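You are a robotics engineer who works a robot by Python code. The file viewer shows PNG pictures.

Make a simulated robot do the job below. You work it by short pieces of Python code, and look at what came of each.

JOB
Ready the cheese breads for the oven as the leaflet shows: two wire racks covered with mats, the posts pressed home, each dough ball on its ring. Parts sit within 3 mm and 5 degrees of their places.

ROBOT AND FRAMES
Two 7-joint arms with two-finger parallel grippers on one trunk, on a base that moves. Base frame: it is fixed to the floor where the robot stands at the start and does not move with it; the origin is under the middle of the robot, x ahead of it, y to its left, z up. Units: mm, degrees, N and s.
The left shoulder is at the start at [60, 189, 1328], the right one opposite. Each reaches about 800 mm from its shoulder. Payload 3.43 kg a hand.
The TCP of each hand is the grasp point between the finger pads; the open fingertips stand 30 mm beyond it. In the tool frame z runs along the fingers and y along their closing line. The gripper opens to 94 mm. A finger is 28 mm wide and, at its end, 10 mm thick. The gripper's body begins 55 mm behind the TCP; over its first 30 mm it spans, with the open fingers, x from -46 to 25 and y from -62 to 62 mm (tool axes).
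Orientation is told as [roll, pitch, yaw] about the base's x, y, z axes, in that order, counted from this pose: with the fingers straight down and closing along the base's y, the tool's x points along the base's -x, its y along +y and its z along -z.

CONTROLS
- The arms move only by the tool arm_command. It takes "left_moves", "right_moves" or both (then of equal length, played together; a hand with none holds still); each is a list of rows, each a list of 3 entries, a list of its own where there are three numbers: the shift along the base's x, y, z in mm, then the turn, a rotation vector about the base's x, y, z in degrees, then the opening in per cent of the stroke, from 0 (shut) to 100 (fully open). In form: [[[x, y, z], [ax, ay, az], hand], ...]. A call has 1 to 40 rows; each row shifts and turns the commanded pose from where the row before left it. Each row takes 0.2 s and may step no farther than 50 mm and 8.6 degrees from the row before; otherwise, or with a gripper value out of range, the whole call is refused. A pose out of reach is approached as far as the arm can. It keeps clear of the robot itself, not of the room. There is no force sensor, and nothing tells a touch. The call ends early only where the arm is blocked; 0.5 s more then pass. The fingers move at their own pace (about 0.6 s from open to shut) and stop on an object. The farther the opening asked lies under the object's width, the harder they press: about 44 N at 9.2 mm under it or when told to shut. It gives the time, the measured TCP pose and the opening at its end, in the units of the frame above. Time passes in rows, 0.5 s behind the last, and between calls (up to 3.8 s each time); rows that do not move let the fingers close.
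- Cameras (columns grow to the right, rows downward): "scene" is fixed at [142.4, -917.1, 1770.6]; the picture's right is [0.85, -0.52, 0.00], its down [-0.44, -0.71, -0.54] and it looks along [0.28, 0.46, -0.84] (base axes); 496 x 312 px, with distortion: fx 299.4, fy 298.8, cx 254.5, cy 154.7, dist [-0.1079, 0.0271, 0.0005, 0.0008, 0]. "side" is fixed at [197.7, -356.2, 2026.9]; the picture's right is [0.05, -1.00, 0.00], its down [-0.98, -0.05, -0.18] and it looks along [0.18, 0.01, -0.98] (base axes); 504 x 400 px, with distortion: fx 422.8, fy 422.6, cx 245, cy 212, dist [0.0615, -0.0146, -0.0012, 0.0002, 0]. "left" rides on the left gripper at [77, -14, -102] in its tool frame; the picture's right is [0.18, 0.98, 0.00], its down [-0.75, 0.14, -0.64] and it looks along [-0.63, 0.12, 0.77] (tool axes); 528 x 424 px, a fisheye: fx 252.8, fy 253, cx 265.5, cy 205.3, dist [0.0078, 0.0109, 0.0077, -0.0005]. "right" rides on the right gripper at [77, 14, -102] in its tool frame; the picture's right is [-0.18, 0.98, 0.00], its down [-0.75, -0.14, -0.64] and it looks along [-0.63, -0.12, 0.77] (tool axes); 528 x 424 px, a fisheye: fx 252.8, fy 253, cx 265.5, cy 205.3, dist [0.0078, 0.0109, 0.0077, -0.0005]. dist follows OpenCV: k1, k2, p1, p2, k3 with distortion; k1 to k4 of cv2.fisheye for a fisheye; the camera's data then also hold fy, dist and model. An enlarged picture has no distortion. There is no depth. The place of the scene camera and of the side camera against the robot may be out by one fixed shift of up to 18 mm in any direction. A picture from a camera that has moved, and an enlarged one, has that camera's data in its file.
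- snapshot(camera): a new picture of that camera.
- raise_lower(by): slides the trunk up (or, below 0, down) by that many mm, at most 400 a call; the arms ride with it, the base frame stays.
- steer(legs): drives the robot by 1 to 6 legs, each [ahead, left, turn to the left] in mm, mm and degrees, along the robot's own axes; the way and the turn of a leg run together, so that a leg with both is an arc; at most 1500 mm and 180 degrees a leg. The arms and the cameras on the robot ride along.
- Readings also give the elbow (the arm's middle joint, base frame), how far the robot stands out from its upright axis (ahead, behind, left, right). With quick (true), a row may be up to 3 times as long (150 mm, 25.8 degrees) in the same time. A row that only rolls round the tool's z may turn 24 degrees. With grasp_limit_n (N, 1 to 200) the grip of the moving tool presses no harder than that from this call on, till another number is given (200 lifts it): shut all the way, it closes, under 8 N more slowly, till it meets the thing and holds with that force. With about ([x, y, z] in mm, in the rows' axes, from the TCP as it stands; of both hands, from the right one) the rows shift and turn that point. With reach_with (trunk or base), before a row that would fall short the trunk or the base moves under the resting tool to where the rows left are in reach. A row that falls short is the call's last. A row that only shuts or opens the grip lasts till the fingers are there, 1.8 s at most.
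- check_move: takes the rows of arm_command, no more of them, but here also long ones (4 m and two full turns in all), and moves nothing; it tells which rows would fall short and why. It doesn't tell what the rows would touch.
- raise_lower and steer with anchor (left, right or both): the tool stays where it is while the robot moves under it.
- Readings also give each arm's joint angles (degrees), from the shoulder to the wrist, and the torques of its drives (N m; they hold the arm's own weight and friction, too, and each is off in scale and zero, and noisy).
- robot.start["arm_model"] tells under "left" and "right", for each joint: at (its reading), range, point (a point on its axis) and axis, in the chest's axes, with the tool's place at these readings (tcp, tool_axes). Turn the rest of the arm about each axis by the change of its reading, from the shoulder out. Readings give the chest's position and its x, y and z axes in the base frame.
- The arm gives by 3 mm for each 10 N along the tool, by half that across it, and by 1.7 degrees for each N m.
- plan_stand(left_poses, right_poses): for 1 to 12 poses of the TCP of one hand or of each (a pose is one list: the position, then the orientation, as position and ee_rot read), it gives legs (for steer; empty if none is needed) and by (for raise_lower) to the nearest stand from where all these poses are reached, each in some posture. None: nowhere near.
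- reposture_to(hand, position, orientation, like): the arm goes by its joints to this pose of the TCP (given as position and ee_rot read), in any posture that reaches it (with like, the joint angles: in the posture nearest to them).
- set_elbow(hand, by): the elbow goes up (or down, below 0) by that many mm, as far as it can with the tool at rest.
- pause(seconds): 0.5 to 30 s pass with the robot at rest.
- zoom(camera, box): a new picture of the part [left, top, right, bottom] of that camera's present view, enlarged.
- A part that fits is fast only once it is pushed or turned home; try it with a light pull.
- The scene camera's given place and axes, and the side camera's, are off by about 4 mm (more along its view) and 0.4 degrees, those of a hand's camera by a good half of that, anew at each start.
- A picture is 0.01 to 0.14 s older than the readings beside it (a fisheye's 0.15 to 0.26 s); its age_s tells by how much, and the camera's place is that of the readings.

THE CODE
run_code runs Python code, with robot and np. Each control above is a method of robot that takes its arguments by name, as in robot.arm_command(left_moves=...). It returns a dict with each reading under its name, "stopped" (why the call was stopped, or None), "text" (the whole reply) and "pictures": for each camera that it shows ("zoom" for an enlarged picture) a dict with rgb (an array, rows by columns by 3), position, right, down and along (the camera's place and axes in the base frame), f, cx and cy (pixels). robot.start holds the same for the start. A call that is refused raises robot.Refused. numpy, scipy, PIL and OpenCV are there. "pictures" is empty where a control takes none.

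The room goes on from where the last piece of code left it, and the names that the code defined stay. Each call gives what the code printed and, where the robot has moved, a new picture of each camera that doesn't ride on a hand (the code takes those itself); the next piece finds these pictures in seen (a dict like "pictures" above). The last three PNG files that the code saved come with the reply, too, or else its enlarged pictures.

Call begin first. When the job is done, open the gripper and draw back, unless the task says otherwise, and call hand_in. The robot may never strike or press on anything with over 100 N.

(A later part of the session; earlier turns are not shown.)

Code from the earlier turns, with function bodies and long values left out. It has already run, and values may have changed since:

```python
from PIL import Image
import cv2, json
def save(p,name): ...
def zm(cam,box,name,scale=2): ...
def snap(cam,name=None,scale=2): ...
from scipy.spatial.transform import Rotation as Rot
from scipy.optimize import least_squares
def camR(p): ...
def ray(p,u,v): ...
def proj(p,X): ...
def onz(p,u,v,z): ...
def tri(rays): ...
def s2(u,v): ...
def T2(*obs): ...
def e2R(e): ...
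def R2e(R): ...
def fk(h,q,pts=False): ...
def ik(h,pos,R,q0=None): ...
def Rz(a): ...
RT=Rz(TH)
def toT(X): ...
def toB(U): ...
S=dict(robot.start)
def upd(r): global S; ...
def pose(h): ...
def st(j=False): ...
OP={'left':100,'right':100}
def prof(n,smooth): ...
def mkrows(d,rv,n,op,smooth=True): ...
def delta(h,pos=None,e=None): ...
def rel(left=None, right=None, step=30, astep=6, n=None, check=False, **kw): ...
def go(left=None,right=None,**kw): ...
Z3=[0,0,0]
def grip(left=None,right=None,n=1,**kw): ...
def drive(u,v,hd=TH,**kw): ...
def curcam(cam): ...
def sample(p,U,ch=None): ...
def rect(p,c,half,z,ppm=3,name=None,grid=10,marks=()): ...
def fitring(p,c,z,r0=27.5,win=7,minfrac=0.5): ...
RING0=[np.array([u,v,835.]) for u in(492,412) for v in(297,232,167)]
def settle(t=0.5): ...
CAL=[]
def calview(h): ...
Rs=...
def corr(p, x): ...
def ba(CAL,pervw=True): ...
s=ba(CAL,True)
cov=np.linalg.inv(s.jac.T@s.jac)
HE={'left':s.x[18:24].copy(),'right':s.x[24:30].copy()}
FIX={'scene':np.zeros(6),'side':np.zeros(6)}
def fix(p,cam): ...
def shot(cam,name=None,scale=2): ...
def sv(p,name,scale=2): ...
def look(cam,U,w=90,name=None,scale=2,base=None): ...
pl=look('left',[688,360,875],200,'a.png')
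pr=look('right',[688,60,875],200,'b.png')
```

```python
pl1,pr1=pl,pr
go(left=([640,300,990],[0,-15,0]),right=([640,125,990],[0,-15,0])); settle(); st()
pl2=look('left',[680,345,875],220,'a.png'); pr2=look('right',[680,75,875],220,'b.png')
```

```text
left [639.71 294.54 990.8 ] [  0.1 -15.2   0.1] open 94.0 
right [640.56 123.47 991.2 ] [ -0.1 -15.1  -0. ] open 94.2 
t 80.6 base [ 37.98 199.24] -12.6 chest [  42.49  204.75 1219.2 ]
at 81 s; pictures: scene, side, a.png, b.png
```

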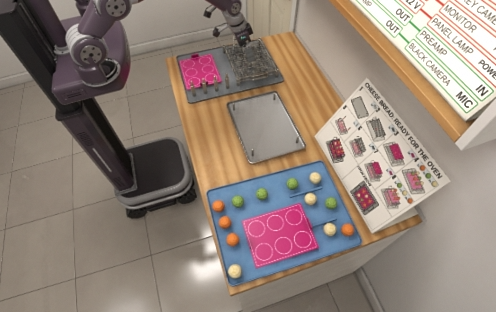

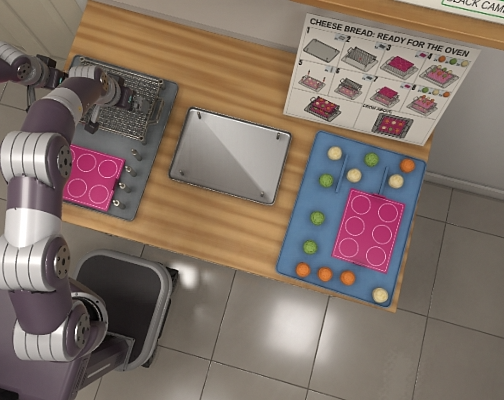

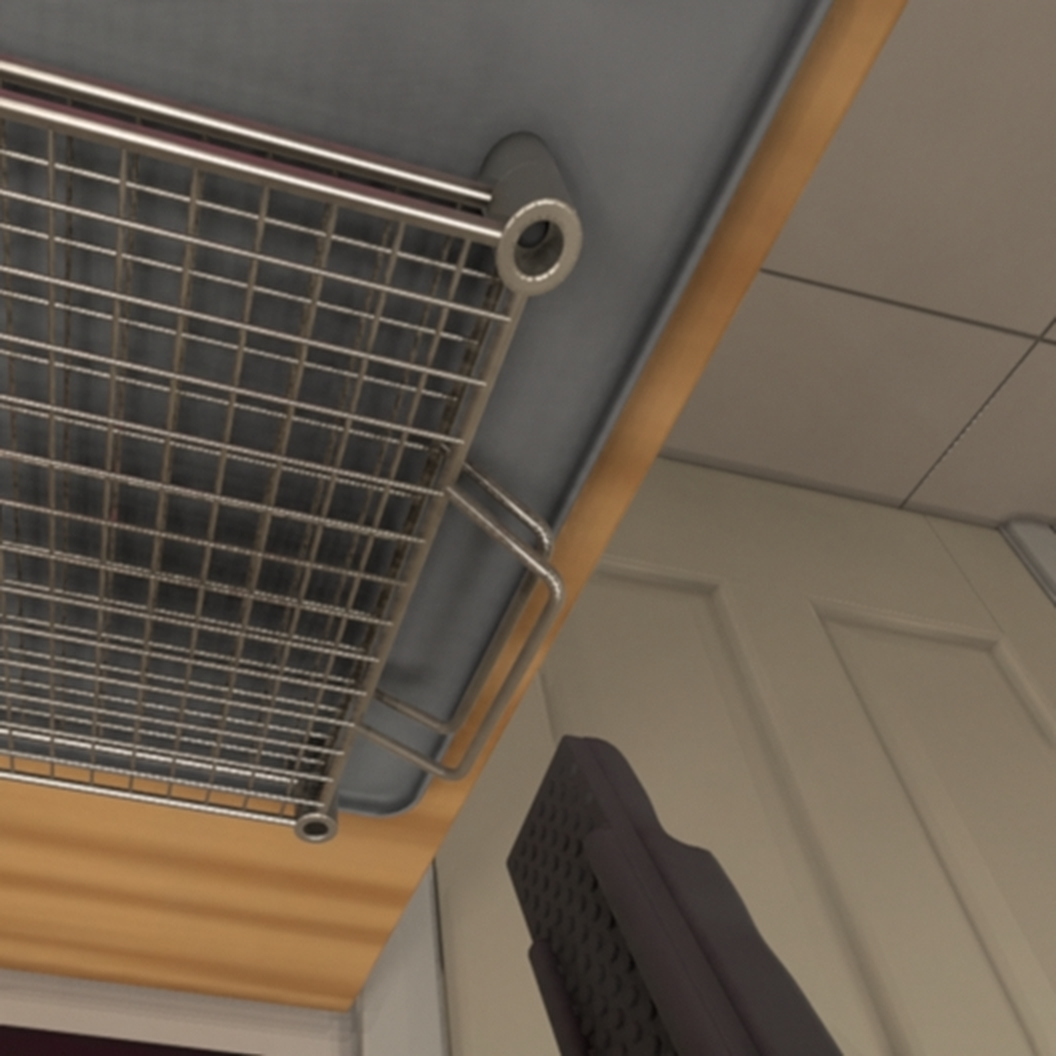

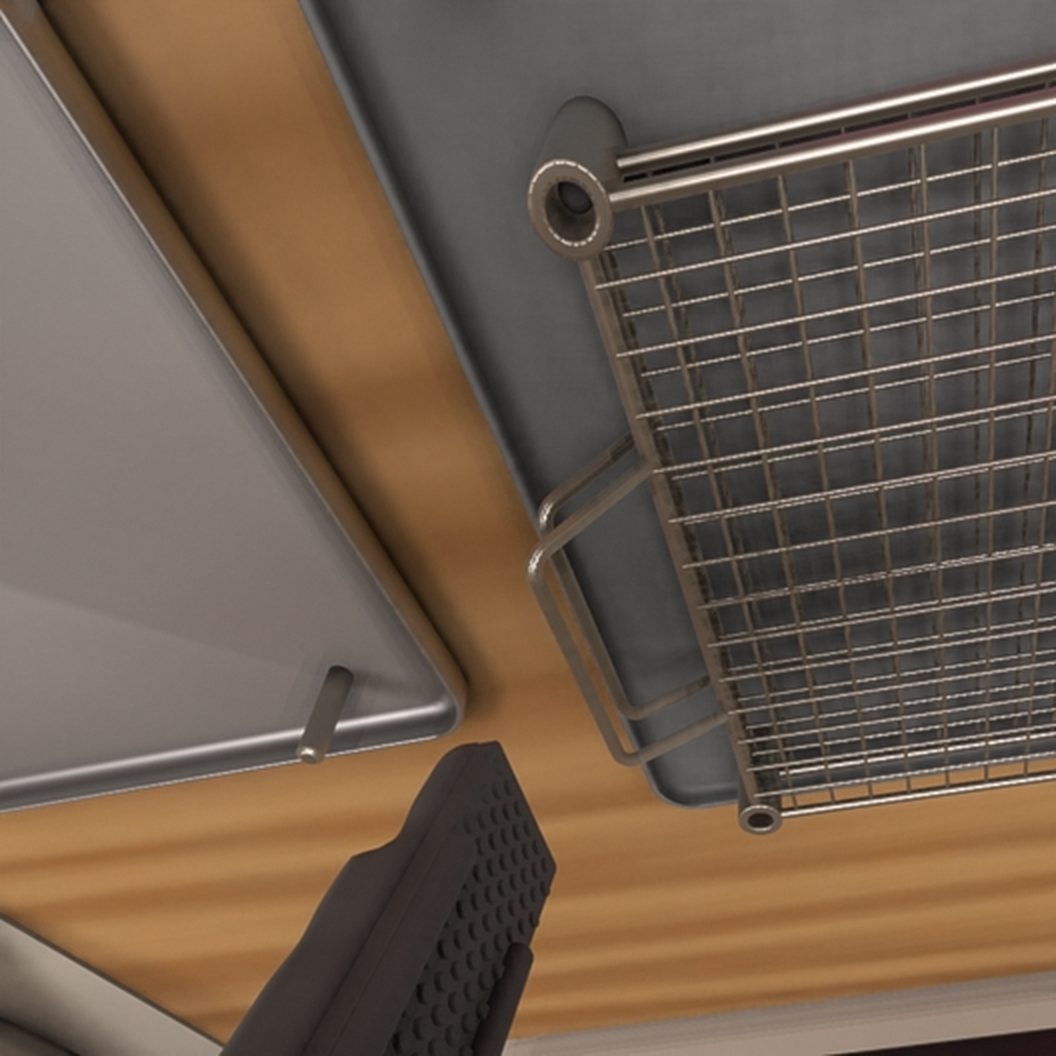

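```python
def TT(*obs):
    X,e=T2(*obs); return toT(X),np.round(e,2)
print('NL',TT((pl1,479,107),(pl2,539,246)))
print('FL',TT((pl1,521,845),(pl2,316,827)))
print('NR',TT((pr1,659,41),(pr2,571,209)))
print('FR',TT((pr1,565,826),(pr2,759,820)))
print('hLn top',TT((pl1,626,540),(pl2,557,586)),'hLf',TT((pl1,613,773),(pl2,456,773)))
print('hLn low',TT((pl1,640,488),(pl2,546,538)))
print('hLn root',TT((pl1,499,421),(pl2,447,486)),'hLf root',TT((pl1,519,722),(pl2,356,724)))
print('hRn top',TT((pr1,484,493),(pr2,536,566)),'hRf',TT((pr1,483,744),(pr2,630,759)))
print('hRn low',TT((pr1,469,442),(pr2,545,514)))
print('pinFL',TT((pr1,80,743),(pr2,310,754)),TT((pr1,89,655),(pr2,339,676)))
def onzT(p,u,v,z): return toT(onz(p,*s2(u,v),z))
print(onzT(pl1,431,107,865),onzT(pl1,528,107,865),onzT(pl1,447,107,865),onzT(pl1,511,107,865))
```

```text
NL (array([596.91, 335.66, 863.23]), array([0.41, 0.41]))
FL (array([776.02, 332.52, 863.57]), array([0.31, 0.31]))
NR (array([592.01,  96.72, 863.66]), array([0.54, 0.54]))
FR (array([770.14,  92.67, 863.82]), array([0.07, 0.07]))
hLn top (array([655.35, 363.88, 881.9 ]), array([0.79, 0.79])) hLf (array([720.29, 362.62, 882.56]), array([0.47, 0.47]))
hLn low (array([655.3 , 363.94, 862.17]), array([0.74, 0.74]))
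hLn root (array([647.01, 335.05, 862.59]), array([0.6, 0.6])) hLf root (array([727.67, 334.22, 861.26]), array([0.77, 0.77]))
hRn top (array([649.78,  66.32, 881.37]), array([0.5, 0.5])) hRf (array([715.98,  65.75, 880.32]), array([0.03, 0.03]))
hRn low (array([649.15,  66.4 , 861.8 ]), array([0.04, 0.04]))
pinFL (array([711.15, -39.89, 859.45]), array([0.06, 0.06])) (array([709.94, -39.26, 823.52]), array([0.18, 0.18]))
[598.3  328.42 865.  ] [595.33 343.89 865.  ] [597.81 330.98 865.  ] [595.85 341.19 865.  ]
at 81 s; pictures: none, as the robot has not moved
```

```python
def fine(left=None,right=None,tol=0.5,it=3,verbose=False,**kw):
    go(left=left,right=right,**kw)
    for k in range(it):
        a={}
        for h,t in(('left',left),('right',right)):
            if t is None: continue
            d,rv=delta(h,*t)
            if verbose: print(h,d,rv)
            if np.abs(d).max()>tol or np.abs(rv).max()>0.3: a[h]=(d,rv)
        if not a: break
        if max(np.linalg.norm(x[0]) for x in a.values())>8: print('large error, no correction',a); break
        rel(**a,n=2)
hL=np.array([687.8,363.3,882.0]); hR=np.array([682.9,66.0,881.5])
eR=[0,-15,-1.2]; zt=e2R(eR)[:,2]
gL=hL-18.6*zt; gR=hR-18.6*zt; print(gL,gR)
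OP['left']=OP['right']=32
up=np.array([0,0,1.])
fine(left=(gL+28*up,eR),right=(gR+28*up,eR),verbose=True,step=20); settle(); st(True)
pl=look('left',hL,160,'a.png'); pr=look('right',hR,160,'b.png')
pq=look('scene',[684,214,880],80,'c.png')
```

```text
[682.99 363.4  899.97] [678.09  66.1  899.47]
left [-0.51 -3.02  1.07] [ 0.28 -0.31  0.38]
right [ 2.08 -1.42  1.47] [-0.29 -0.09 -0.28]
left [0.33 0.14 1.37] [-0.1  -0.1  -0.23]
right [-0.8   0.92 -0.73] [-0.28  0.21  0.22]
left [ 0.15 -0.42 -1.33] [0.  0.2 0.2]
right [-0.68 -0.08 -0.13] [ 0.29 -0.11  0.18]
left [683.33 363.   927.2 ] [  0.  -15.3  -1. ] open 30.0 ('q', [-3.4, 70.3, 0.7, 63.8, -1.4, 29.8, 3.4])
right [678.59  66.04 927.1 ] [ -0.4 -14.9  -0.9] open 30.0 ('q', [-5.6, 62.7, 17.4, 53.0, -3.8, 32.0, 9.6])
t 85.1 base [ 37.98 199.24] -12.6 chest [  43.71  204.81 1220.7 ]
at 85 s; pictures: scene, side, a.png, b.png, c.png
```

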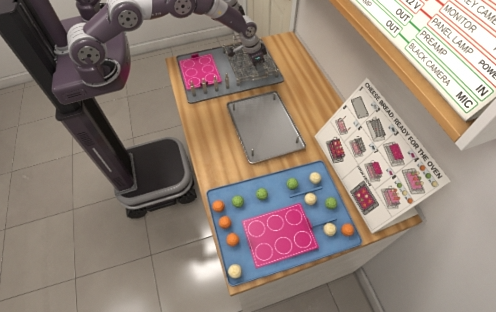

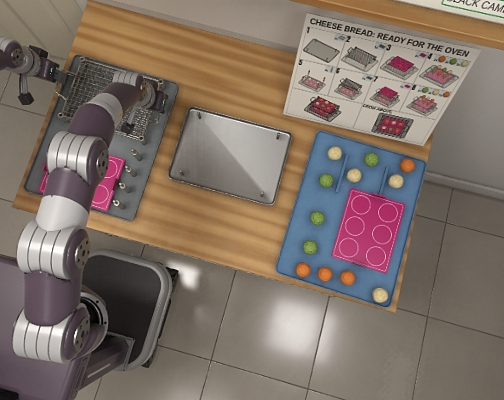

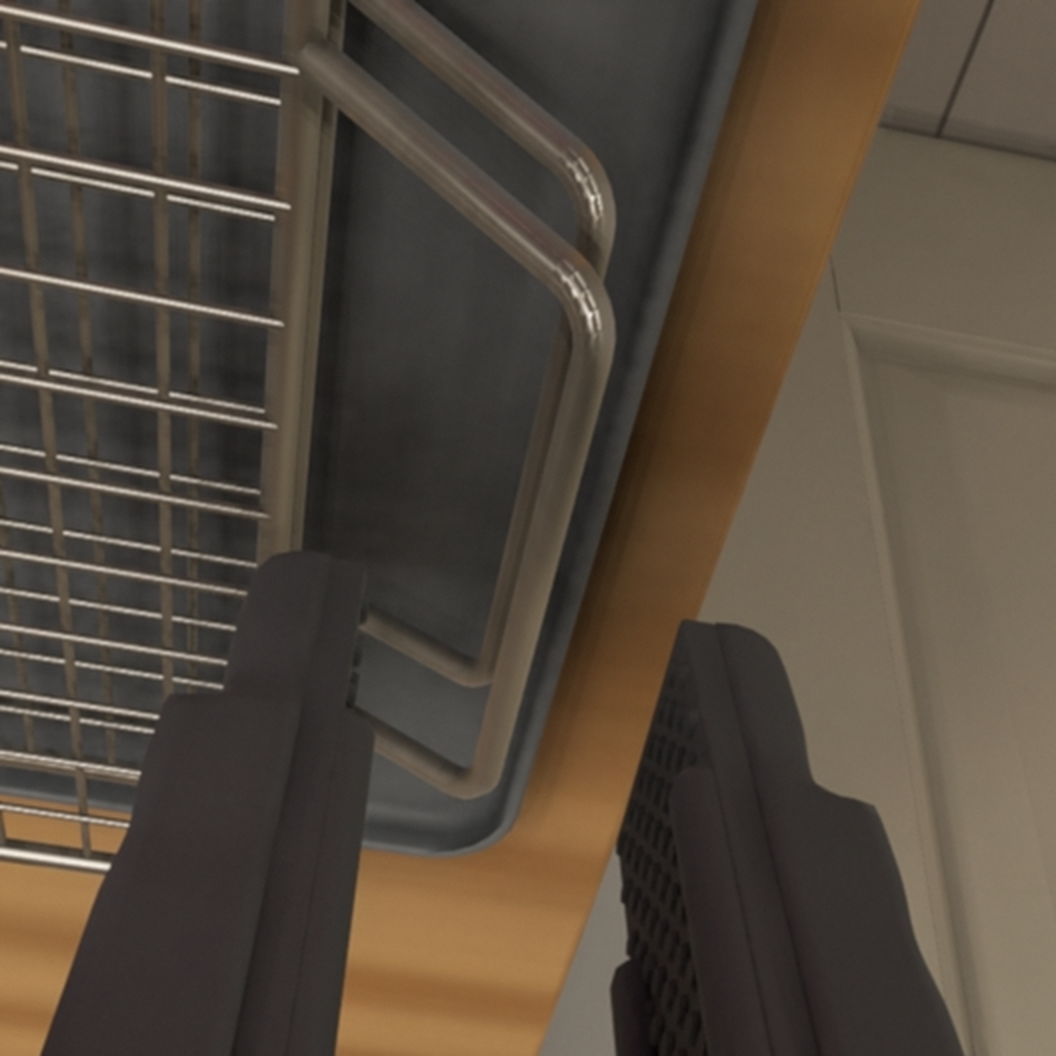

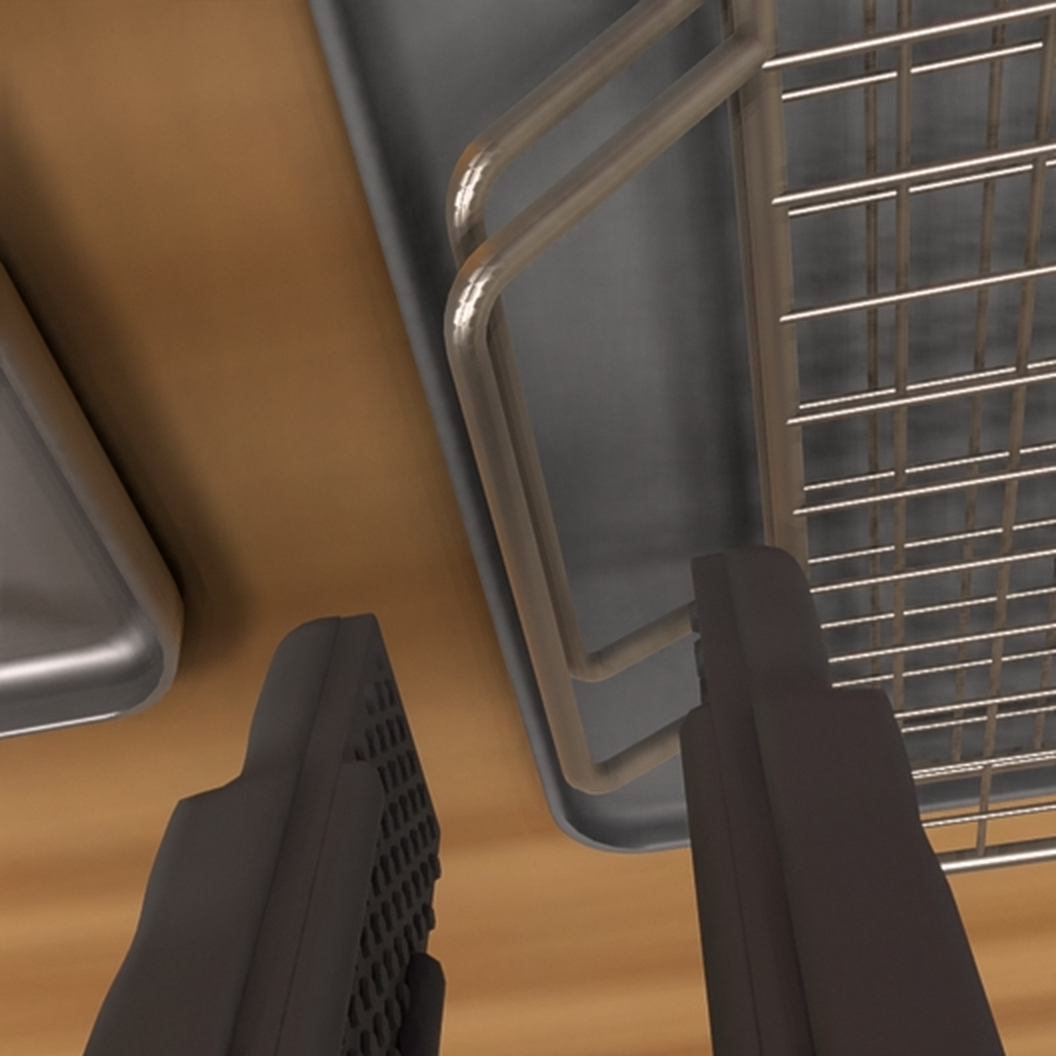

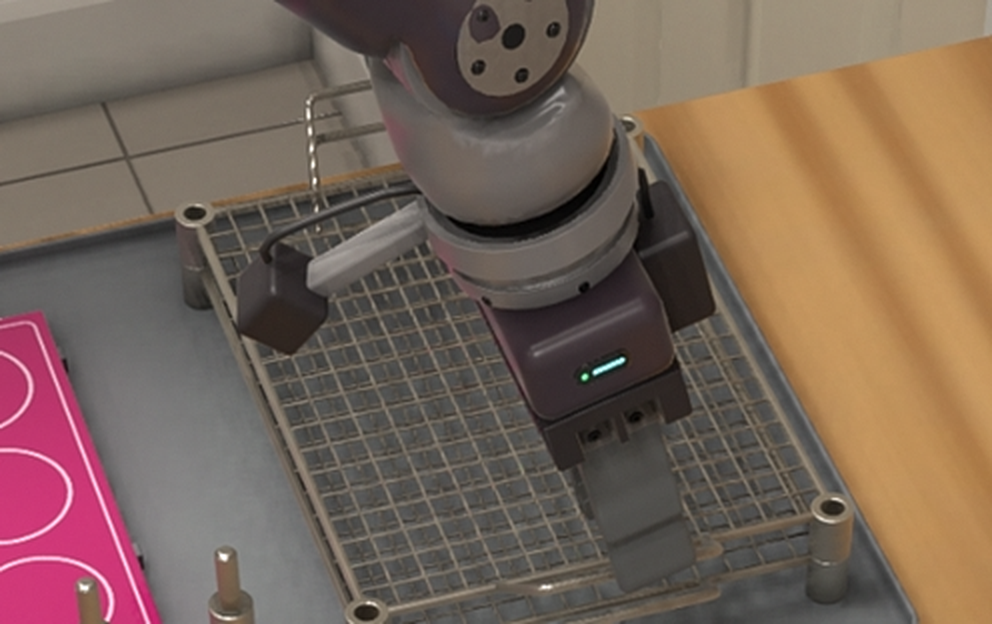

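```python
def toolray(p,u,v):
    o,d=ray(p,*s2(u,v)); R=e2R(p['rot']); return R.T@(o-p['tcp']),R.T@d
def ontool(p,u,v,ax,val):
    o,d=toolray(p,u,v); return o+d*(val-o[ax])/d[ax]
print('L tips',ontool(pl,367,570,2,30),ontool(pl,685,621,2,30),ontool(pl,617,845,2,30))
print('R tips',ontool(pr,692,559,2,30),ontool(pr,374,614,2,30),ontool(pr,440,840,2,30))
print('L bar',onzT(pl,583,370,882),onzT(pl,497,740,882))
print('R bar',onzT(pr,470,370,881.5),onzT(pr,565,740,881.5))
print('L',TT((pl1,626,540),(pl2,557,586),(pl,588,305)),TT((pl1,613,773),(pl2,456,773),(pl,478,782)))
print('R',TT((pr1,484,493),(pr2,536,566),(pr,470,300)),TT((pr1,483,744),(pr2,630,759),(pr,588,779)))
```

```text
L tips [ 13.24 -16.36  30.  ] [13.58 15.34 30.  ] [-14.33  15.05  30.  ]
R tips [14.61 17.35 30.  ] [ 14.57 -14.02  30.  ] [-13.23 -14.22  30.  ]
L bar [661.38 364.37 882.  ] [712.67 364.3  882.  ]
R bar [656.49  65.59 881.5 ] [707.73  64.37 881.5 ]
L (array([655.21, 363.74, 881.93]), array([0.9 , 0.69, 0.31])) (array([720.37, 362.79, 882.44]), array([0.53, 0.47, 0.3 ]))
R (array([649.89,  66.64, 881.21]), array([0.59, 0.62, 0.64])) (array([715.84,  65.75, 880.7 ]), array([0.2 , 0.16, 0.33]))
at 85 s; pictures: none, as the robot has not moved
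```

```python
FING={'left':np.array([-0.45,-0.5,0]),'right':np.array([0.7,1.6,0])}
hL=np.array([687.8,364.0,882.0]); hR=np.array([682.9,65.3,881.2])
gL=hL-18.3*zt-e2R(eR)@FING['left']; gR=hR-18.3*zt-e2R(eR)@FING['right']; print(gL,gR)
fine(left=(gL,eR),right=(gR,eR),verbose=True,step=8,it=2); settle(); st()
pl=look('left',hL,130,'a.png'); pr=look('right',hR,130,'b.png')
pq=look('scene',hR,40,'c.png')
```

```text
[682.64 364.61 899.56] [678.81  63.79 899.06]
left [0.95 1.15 0.96] [-0.01 -0.3   0.  ]
right [ 0.59 -0.23 -0.04] [-0.19  0.1  -0.25]
left [-0.74 -2.3  -1.54] [-0.1  -0.3   0.07]
right [ 0.43 -0.46 -1.64] [-0.2  -0.1   0.35]
left [682.48 362.2  898.4 ] [ -0.2 -15.2  -1.2] open 30.0 
right [679.7   63.83 897.7 ] [  0.2 -14.9  -1.6] open 30.0 
t 88.2 base [ 37.98 199.24] -12.6 chest [  43.8   204.84 1220.7 ]
at 88 s; pictures: scene, side, a.png, b.png, c.png
```

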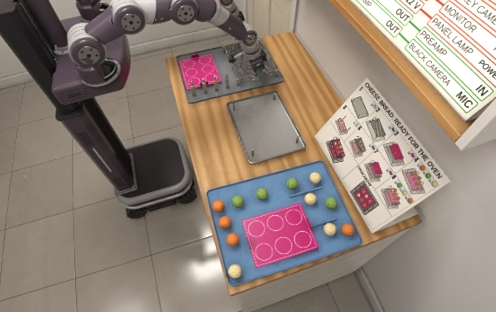

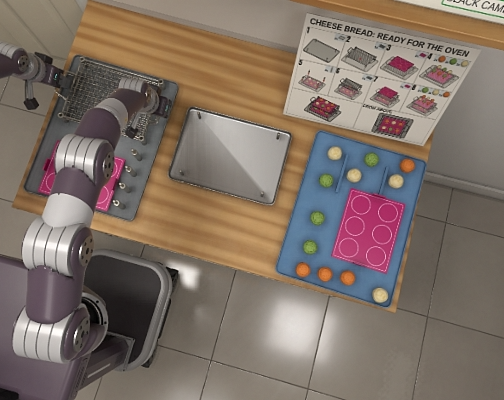

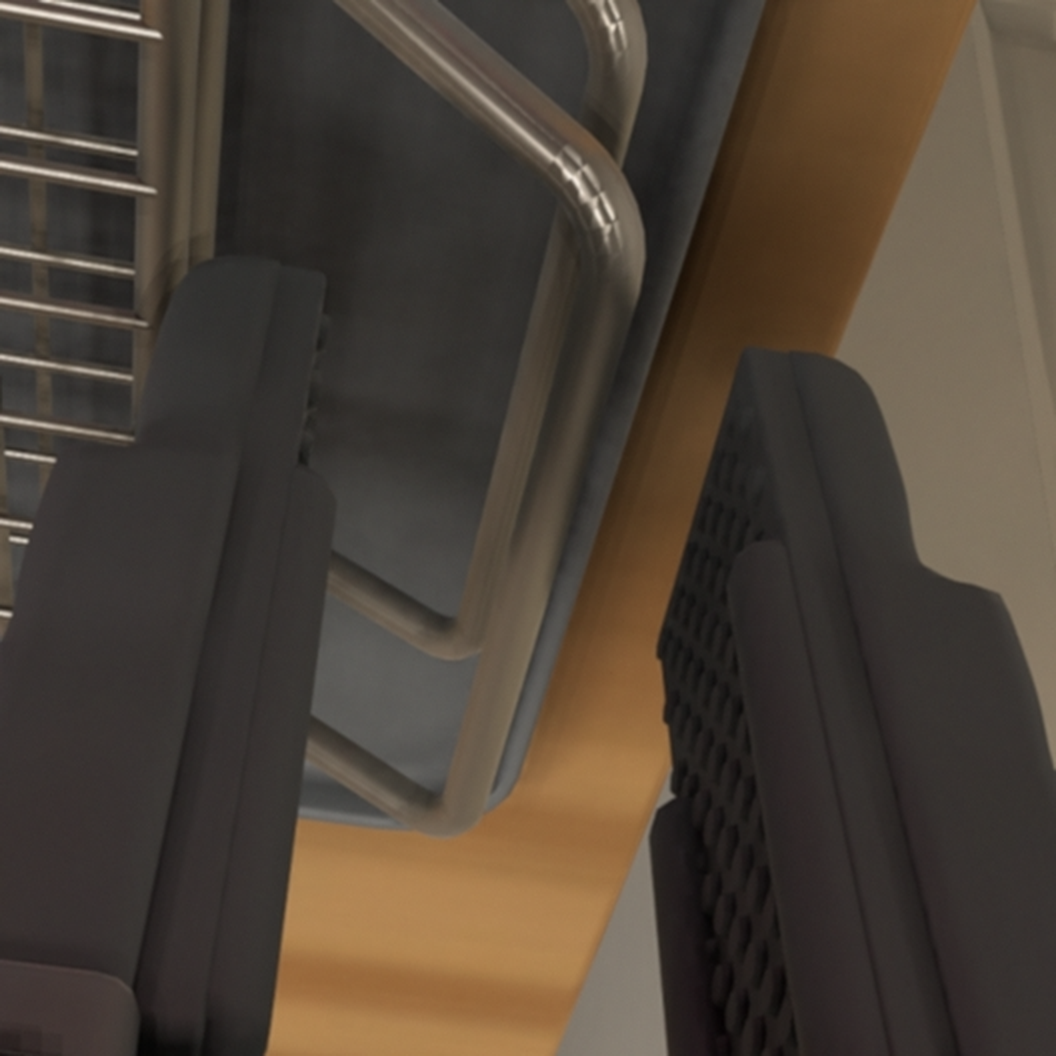

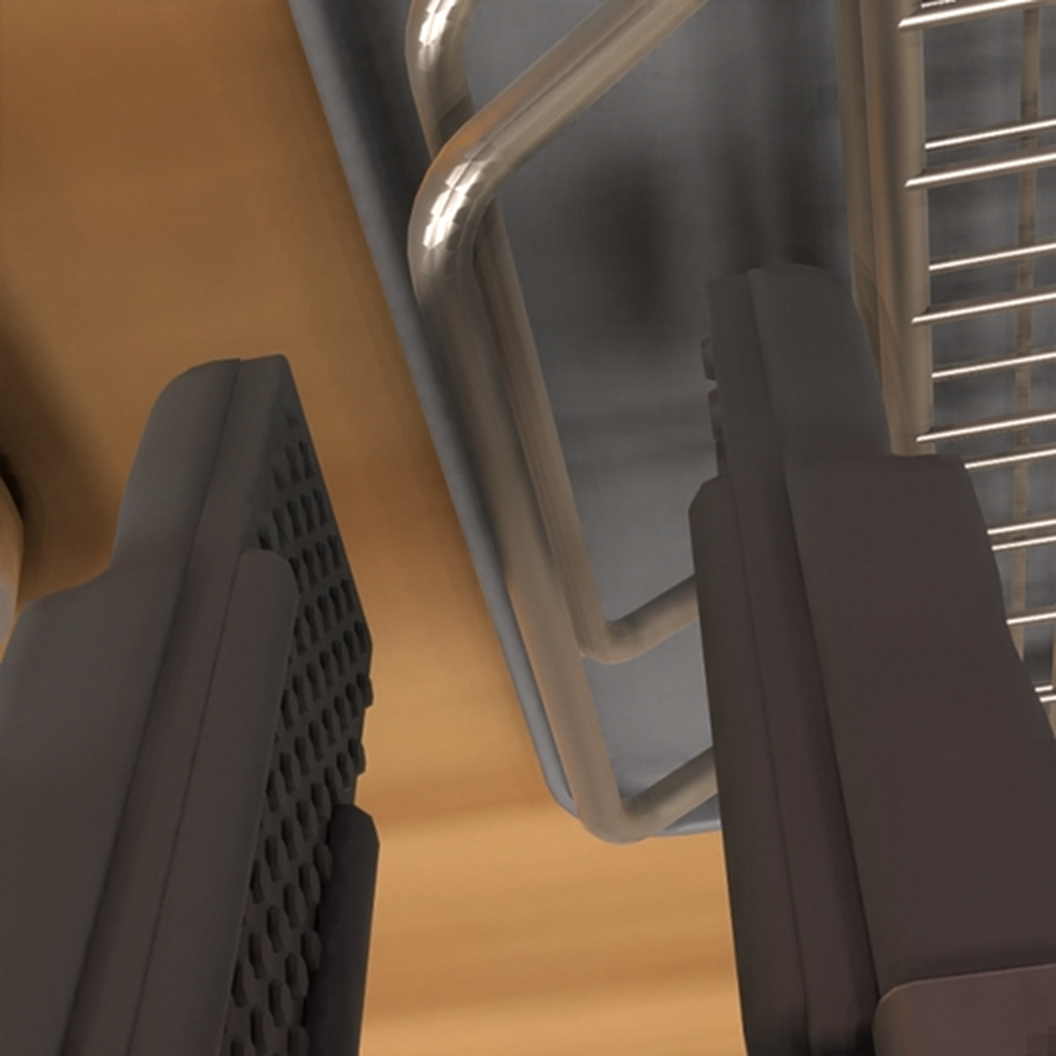

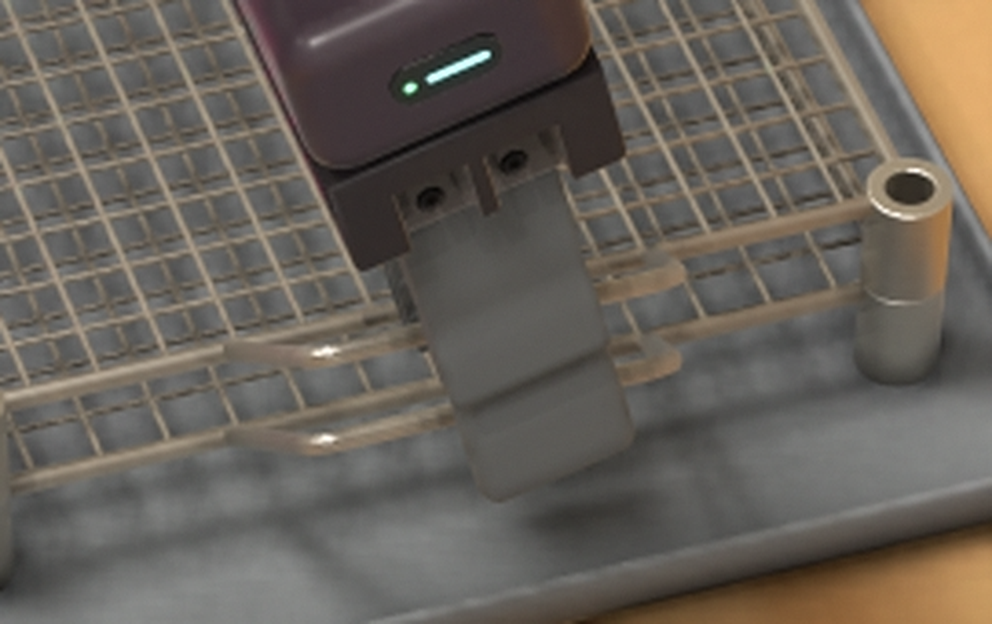

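```python
print('rail',ontool(pl,760,543,0,13.4),ontool(pr,255,550,0,14.6))
rel(left=([0,0,6],Z3),right=([0,0,6],Z3),n=3)
p0={h:pose(h)[0] for h in('left','right')}; c=np.zeros(3)
for d in [[0,0,0]]*2+[[0,1,0]]*4+[[0,0,0]]+[[0,-1,0]]*5+[[1,0,0]]*3+[[-1,0,0]]*3:
    c+=d
    rel(left=(d,Z3),right=(d,Z3),n=2)
    print(c,pose('left')[0]-p0['left']-c,pose('right')[0]-p0['right']-c,np.array(S['left_joint angles']),toT(S['chest position']))
```

```text
rail [13.4  13.8  -0.22] [ 14.6  -13.61   0.85]
[0. 0. 0.] [ 1.36 -0.11 -0.1 ] [ 0.1   0.02 -0.1 ] [-3.3 73.1  1.3 61.7 -1.  28.5  2.8] [  43.8   204.84 1220.7 ]
[0. 0. 0.] [ 1.36 -0.11 -0.1 ] [ 0.1   0.02 -0.1 ] [-3.3 73.1  1.3 61.7 -1.  28.5  2.8] [  43.8   204.84 1220.7 ]
[0. 1. 0.] [-0.67  0.18 -1.  ] [ 0.99 -0.37  0.1 ] [-3.2 73.1  1.3 61.8 -0.9 28.4  2.6] [  43.8   204.84 1220.7 ]
[0. 2. 0.] [-0.57  1.05 -0.9 ] [ 0.69 -0.51 -0.3 ] [-3.1 73.1  1.3 61.8 -0.9 28.4  2.5] [  43.68  204.91 1220.7 ]
[0. 3. 0.] [-1.57  0.85 -0.6 ] [-0.07 -0.35  0.5 ] [-3.  72.9  1.4 62.  -0.8 28.3  2.3] [  43.8   204.84 1220.7 ]
[0. 4. 0.] [ 1.    0.73 -1.3 ] [ 0.23  0.05 -1.8 ] [-2.8 73.1  1.3 61.7 -0.7 28.5  2.1] [  43.78  204.93 1220.7 ]
[0. 4. 0.] [ 0.9   0.71 -1.3 ] [ 0.28  0.26 -1.8 ] [-2.8 73.1  1.3 61.7 -0.7 28.5  2.1] [  43.8   204.84 1220.7 ]
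[0. 3. 0.] [-0.04  0.88 -1.5 ] [ 1.77 -0.35 -1.8 ] [-2.9 72.9  1.5 62.  -0.8 28.2  2.2] [  43.8   204.84 1220.7 ]
[0. 2. 0.] [-1.08  0.12 -0.6 ] [ 1.46 -0.75 -0.6 ] [-3.  73.   1.4 61.9 -0.9 28.4  2.4] [  43.83  204.74 1220.7 ]
[0. 1. 0.] [-1.27  0.56 -0.8 ] [ 1.52  0.46 -2.3 ] [-3.1 73.   1.4 61.9 -0.9 28.4  2.5] [  43.8   204.84 1220.7 ]
[0. 0. 0.] [-0.45  1.13 -2.  ] [ 1.59 -0.26 -1.  ] [-3.3 73.   1.5 62.  -1.  28.3  2.8] [  43.83  204.74 1220.7 ]
[ 0. -1.  0.] [ 0.36 -0.15 -0.5 ] [ 2.3  -0.13  0.7 ] [-3.4 73.2  1.3 61.6 -1.1 28.5  2.9] [  43.83  204.74 1220.7 ]
[ 1. -1.  0.] [-1.29  0.01 -0.7 ] [ 1.3  -0.13  0.7 ] [-3.4 73.5  1.2 61.2 -1.1 28.8  3. ] [  43.8   204.84 1220.7 ]
[ 2. -1.  0.] [ 0.13 -0.27 -0.6 ] [ 0.6   0.35 -0.5 ] [-3.4 73.5  1.1 61.1 -1.1 28.9  2.9] [  43.71  204.81 1220.7 ]
[ 3. -1.  0.] [ 0.16  0.16 -0.6 ] [-0.06  0.22 -0.7 ] [-3.4 73.8  0.9 60.7 -1.1 29.3  3. ] [  43.8   204.84 1220.7 ]
[ 2. -1.  0.] [1.   0.85 0.7 ] [-0.66 -0.44 -0.3 ] [-3.3 73.6  1.1 60.9 -1.  29.1  2.9] [  43.8   204.84 1220.7 ]
[ 1. -1.  0.] [ 1.07  0.43 -0.1 ] [ 0.05 -0.51 -1.4 ] [-3.4 73.4  1.2 61.2 -1.1 28.8  2.9] [  43.8   204.84 1220.7 ]
[ 0. -1.  0.] [-0.5  1.4 -1.4] [ 0.95 -0.53 -1.3 ] [-3.3 73.   1.4 61.7 -1.  28.5  2.9] [  43.8   204.84 1220.7 ]
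at 102 s; pictures: scene, side
```

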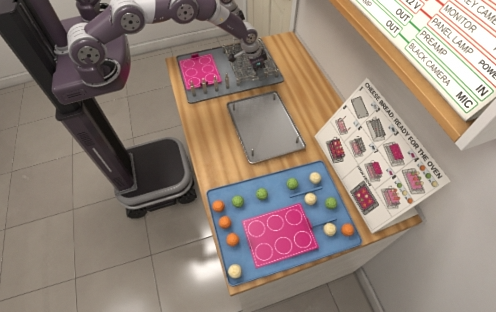

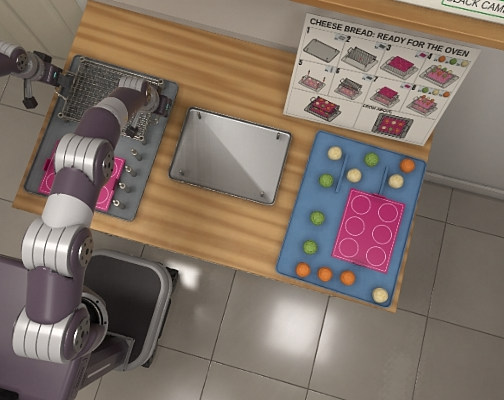

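```python
def track(pa,pb,c,half,z,ppm=4):
    q=dict(pa); q['rgb']=pb['rgb']
    A=cv2.cvtColor(rect(pa,c,half,z,ppm,grid=0),cv2.COLOR_RGB2GRAY).astype(np.float32)
    B=cv2.cvtColor(rect(q,c,half,z,ppm,grid=0),cv2.COLOR_RGB2GRAY).astype(np.float32)
    W=np.eye(2,3,dtype=np.float32)
    for sg in(8,3):
        cc,W=cv2.findTransformECC(cv2.GaussianBlur(A,(0,0),sg),cv2.GaussianBlur(B,(0,0),sg),W,cv2.MOTION_TRANSLATION,(3,50,1e-5))
    return np.array([W[1,2],W[0,2]])/ppm
ref={h:shot(h) for h in('left','right')}
cs={'left':(640,330),'right':(636,100)}
p0={h:pose(h)[0] for h in('left','right')}; c=np.zeros(3)
for d in [[0,0,0]]+[[0,1,0]]*3+[[0,-1,0]]*4+[[1,0,0]]*2+[[-1,0,0]]*3+[[0.5,0.5,0]]*2:
    c+=d
    rel(left=(d,Z3),right=(d,Z3),n=2); settle()
    o=[]
    for h in('left','right'):
        o+= ['|',(pose(h)[0]-p0[h]-c), track(ref[h],shot(h),cs[h],(20,20),862)-c[:2]]
    print(c,*o)
```

```text
[0. 0. 0.] | [0. 0. 0.] [-0.9  -0.21] | [0. 0. 0.] [ 0.04 -0.01]
[0. 1. 0.] | [ 0.35 -0.72 -0.1 ] [-0.67 -0.92] | [-0.61 -0.11  0.8 ] [-0.81 -0.15]
[0. 2. 0.] | [ 1.57 -1.24  0.8 ] [-1.27 -1.13] | [0.09 0.38 0.8 ] [-0.57  0.46]
[0. 3. 0.] | [ 0.36 -2.31  0.8 ] [-1.65 -1.11] | [-1.3   1.01  0.9 ] [-0.92  0.59]
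[0. 2. 0.] | [ 0.38 -1.4  -0.2 ] [-0.8 -0.9] | [0.4  0.34 0.8 ] [-0.6   0.69]
[0. 1. 0.] | [ 0.24 -1.15  1.3 ] [-1.5  -0.98] | [1.5  1.48 1.4 ] [0.1  0.28]
[0. 0. 0.] | [ 1.77 -1.96  0.8 ] [-0.6  -0.78] | [ 0.52 -0.5   1.  ] [-0.34 -0.31]
[ 0. -1.  0.] | [ 0.7  -0.79 -0.2 ] [-0.71 -0.31] | [0.52 0.5  1.  ] [-0.33  0.7 ]
[ 1. -1.  0.] | [-0.32 -0.69 -0.1 ] [-1.72 -0.33] | [ 0.31 -0.76  0.5 ] [-0.54 -0.01]
[ 2. -1.  0.] | [ 0.27 -0.44  2.  ] [-1.18 -0.02] | [-0.92  1.65  1.8 ] [-1.05  0.49]
[ 1. -1.  0.] | [-0.88 -0.92  1.8 ] [-1.1  -0.21] | [ 0.69 -0.16  0.3 ] [-0.05  0.51]
[ 0. -1.  0.] | [ 0.02 -0.94  1.8 ] [-0.17 -0.2 ] | [ 1.32 -0.35  0.4 ] [-0.07  0.28]
[-1. -1.  0.] | [ 0.99 -0.33  1.8 ] [-0.82  0.18] | [-0.01  0.47  0.6 ] [0.39 0.14]
[-0.5 -0.5  0. ] | [ 0.49 -0.83  1.8 ] [-1.3  -0.31] | [1.23 0.46 0.8 ] [0.12 0.22]
[0. 0. 0.] | [-0.01 -1.33  1.8 ] [-1.81 -0.81] | [0.95 0.31 0.6 ] [-0.13  0.03]
at 120 s; pictures: scene, side
```

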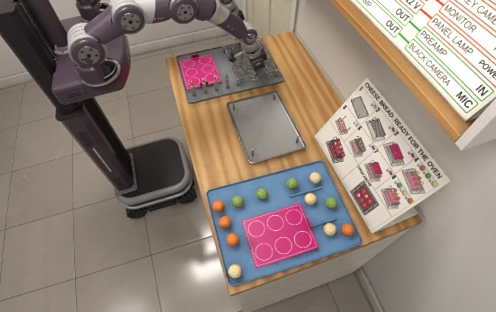

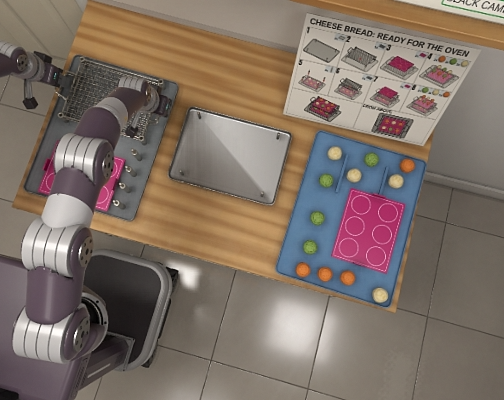

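```python
def rpose(h): return toT(S[h+'_position']), RT.T@e2R(S[h+'_ee_rot'])
EST={h:list(rpose(h)) for h in('left','right')}
EST['left'][0]=p0['left']+np.array([0.2,-1.0,1.0]); EST['right'][0]=p0['right']+np.array([0.4,0.3,0.8])
def pose(h): return EST[h][0].copy(),EST[h][1].copy()
def fuse(h,g):
    p,R=rpose(h); d=p-EST[h][0]
    if np.linalg.norm(d)>4: print('  ',h,'reading differs from the plan by',d); g=1
    rv=Rot.from_matrix(R@EST[h][1].T).as_rotvec()
    EST[h][0]=EST[h][0]+g*d
    EST[h][1]=Rot.from_rotvec((1 if np.linalg.norm(rv)>0.03 else g)*rv).as_matrix()@EST[h][1]
    return d
def resync():
    for h in EST: EST[h]=list(rpose(h))
def rel(left=None,right=None,step=30,astep=6,n=None,check=False,g=None,**kw):
    L={h:(np.array(x[0],float),np.array(x[1],float)) for h,x in(('left',left),('right',right)) if x is not None}
    if n is None:
        n=max(2,*[int(np.ceil(max(np.linalg.norm(d)/step,np.linalg.norm(rv)/astep))) for d,rv in L.values()])
    n=min(n,39)
    args={h+'_moves':mkrows(d,rv,n,OP[h])+[[Z3,Z3,float(OP[h])]] for h,(d,rv) in L.items()}
    if check:
        r=robot.check_move(**args); print(r['text']); return r
    r=upd(robot.arm_command(**args,**kw))
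    for h,(d,rv) in L.items():
        EST[h][0]=EST[h][0]+d; EST[h][1]=Rot.from_rotvec(np.radians(rv)).as_matrix()@EST[h][1]
        gg=g if g is not None else (0.25 if np.linalg.norm(d)<15 else 0.5)
        if gg>0: fuse(h,gg)
    return r
def fix(p,cam):
    p['cam']=cam; raw=dict(p)
    if cam in HE:
        pr_,Rr=rpose(cam); pe,Re=pose(cam)
        q=corr(p,HE[cam])
        if np.linalg.norm(pr_-pe)<2.5:
            dR=RT@Re@Rr.T@RT.T
            q['position']=toB(pe)+dR@(q['position']-toB(pr_))
            for k in('right','down','along'): q[k]=dR@q[k]
        else: pe,Re=pr_,Rr
        q['tcp']=toB(pe); q['rot']=R2e(RT@Re)
    else: q=corr(p,FIX[cam])
    q['raw']=raw
    return q
def st(j=False):
    for h in('left','right'):
        p,R=pose(h); p2,R2=rpose(h); print(h,'est',p,R2e(R),'read',p2,R2e(R2),'open',S[h+'_opening'], ('q',S[h+'_joint angles']) if j else '')
    print('t',S['t'],'chest',toT(S['chest position']))
go(left=(gL,eR),right=(gR,eR)); settle(); st()
pl=look('left',hL,130,'a.png'); pr=look('right',hR,130,'b.png')
```

```text
left est [682.54 364.74 899.62] [ -0.05 -15.05  -1.2 ] read [682.36 365.04 899.9 ] [ -0.2 -15.2  -1.2] open 30.0 
right est [678.64  63.81 899.07] [ -0.12 -15.03  -1.1 ] read [678.17  63.79 899.1 ] [ -0.5 -15.1  -0.8] open 30.0 
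t 121.7 chest [  43.8   204.84 1220.7 ]
at 122 s; pictures: scene, side, a.png, b.png
```

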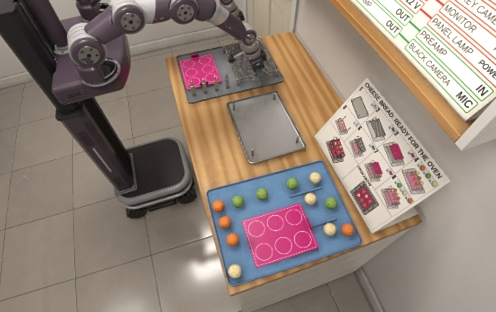

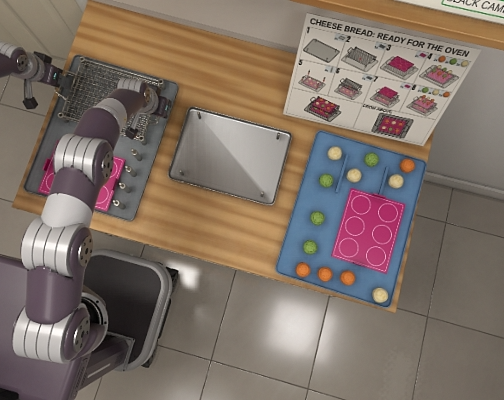

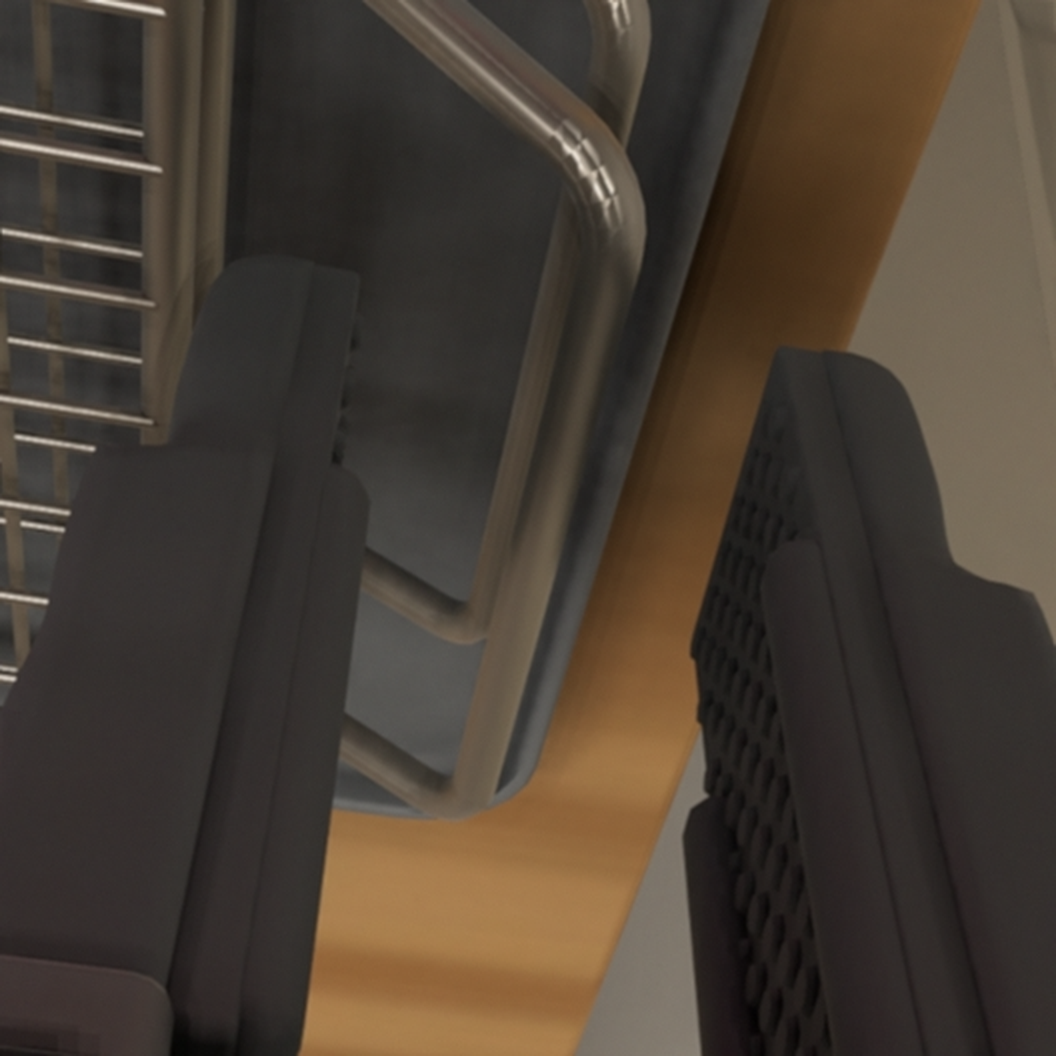

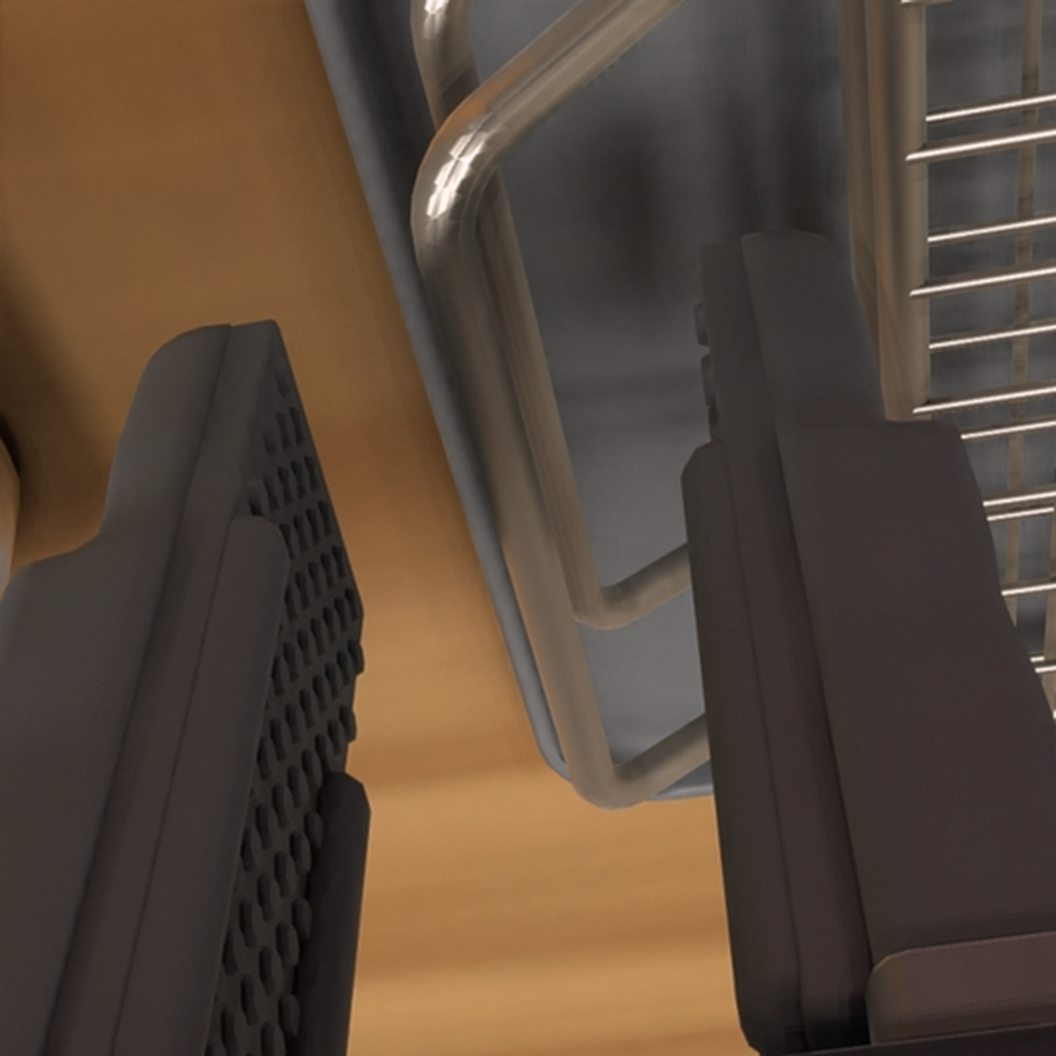

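```python
grip(left=12,right=12,n=2); st()
grip(left=0,right=0,n=4); st()
rel(left=([0,0,8],Z3),right=([0,0,8],Z3),n=4); settle(); st()
def zoomb(cam,box,name=None,scale=2):
    p=fix(robot.zoom(camera=cam,box=box)['pictures']['zoom'],cam)
    if name: sv(p,name,scale)
    return p
pl=zoomb('left',[150,0,400,120],'a.png'); pr=zoomb('right',[130,0,380,120],'b.png')
pq=look('scene',[684,130,870],70,'c.png')
```

```text
left est [682.54 364.74 899.62] [ -0.05 -15.05  -1.2 ] read [682.69 365.42 899.8 ] [ -0.2 -15.1  -1.2] open 10.9 
right est [678.64  63.81 899.07] [ -0.12 -15.03  -1.1 ] read [678.49  64.17 899.  ] [ -0.5 -15.1  -0.8] open 10.7 
t 122.5 chest [  43.71  204.81 1220.7 ]
left est [682.54 364.74 899.62] [ -0.05 -15.05  -1.2 ] read [683.58 363.26 900.7 ] [ -0.2 -15.1  -1. ] open 3.1 
right est [678.64  63.81 899.07] [ -0.12 -15.03  -1.1 ] read [678.29  65.56 898.1 ] [ -0.4 -15.1  -0.8] open 3.1 
t 123.7 chest [  43.8   204.84 1220.7 ]
left est [682.64 364.08 907.49] [ -0.11 -15.06  -1.15] read [682.99 362.21 907.  ] [ -0.3 -15.1  -1. ] open 3.1 
right est [678.4   64.01 906.6 ] [ -0.19 -15.02  -1.05] read [677.76  64.73 905.3 ] [ -0.4 -15.   -0.9] open 3.1 
t 125.3 chest [  44.02  204.78 1220.7 ]
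at 125 s; pictures: scene, side, a.png, b.png, c.png
```

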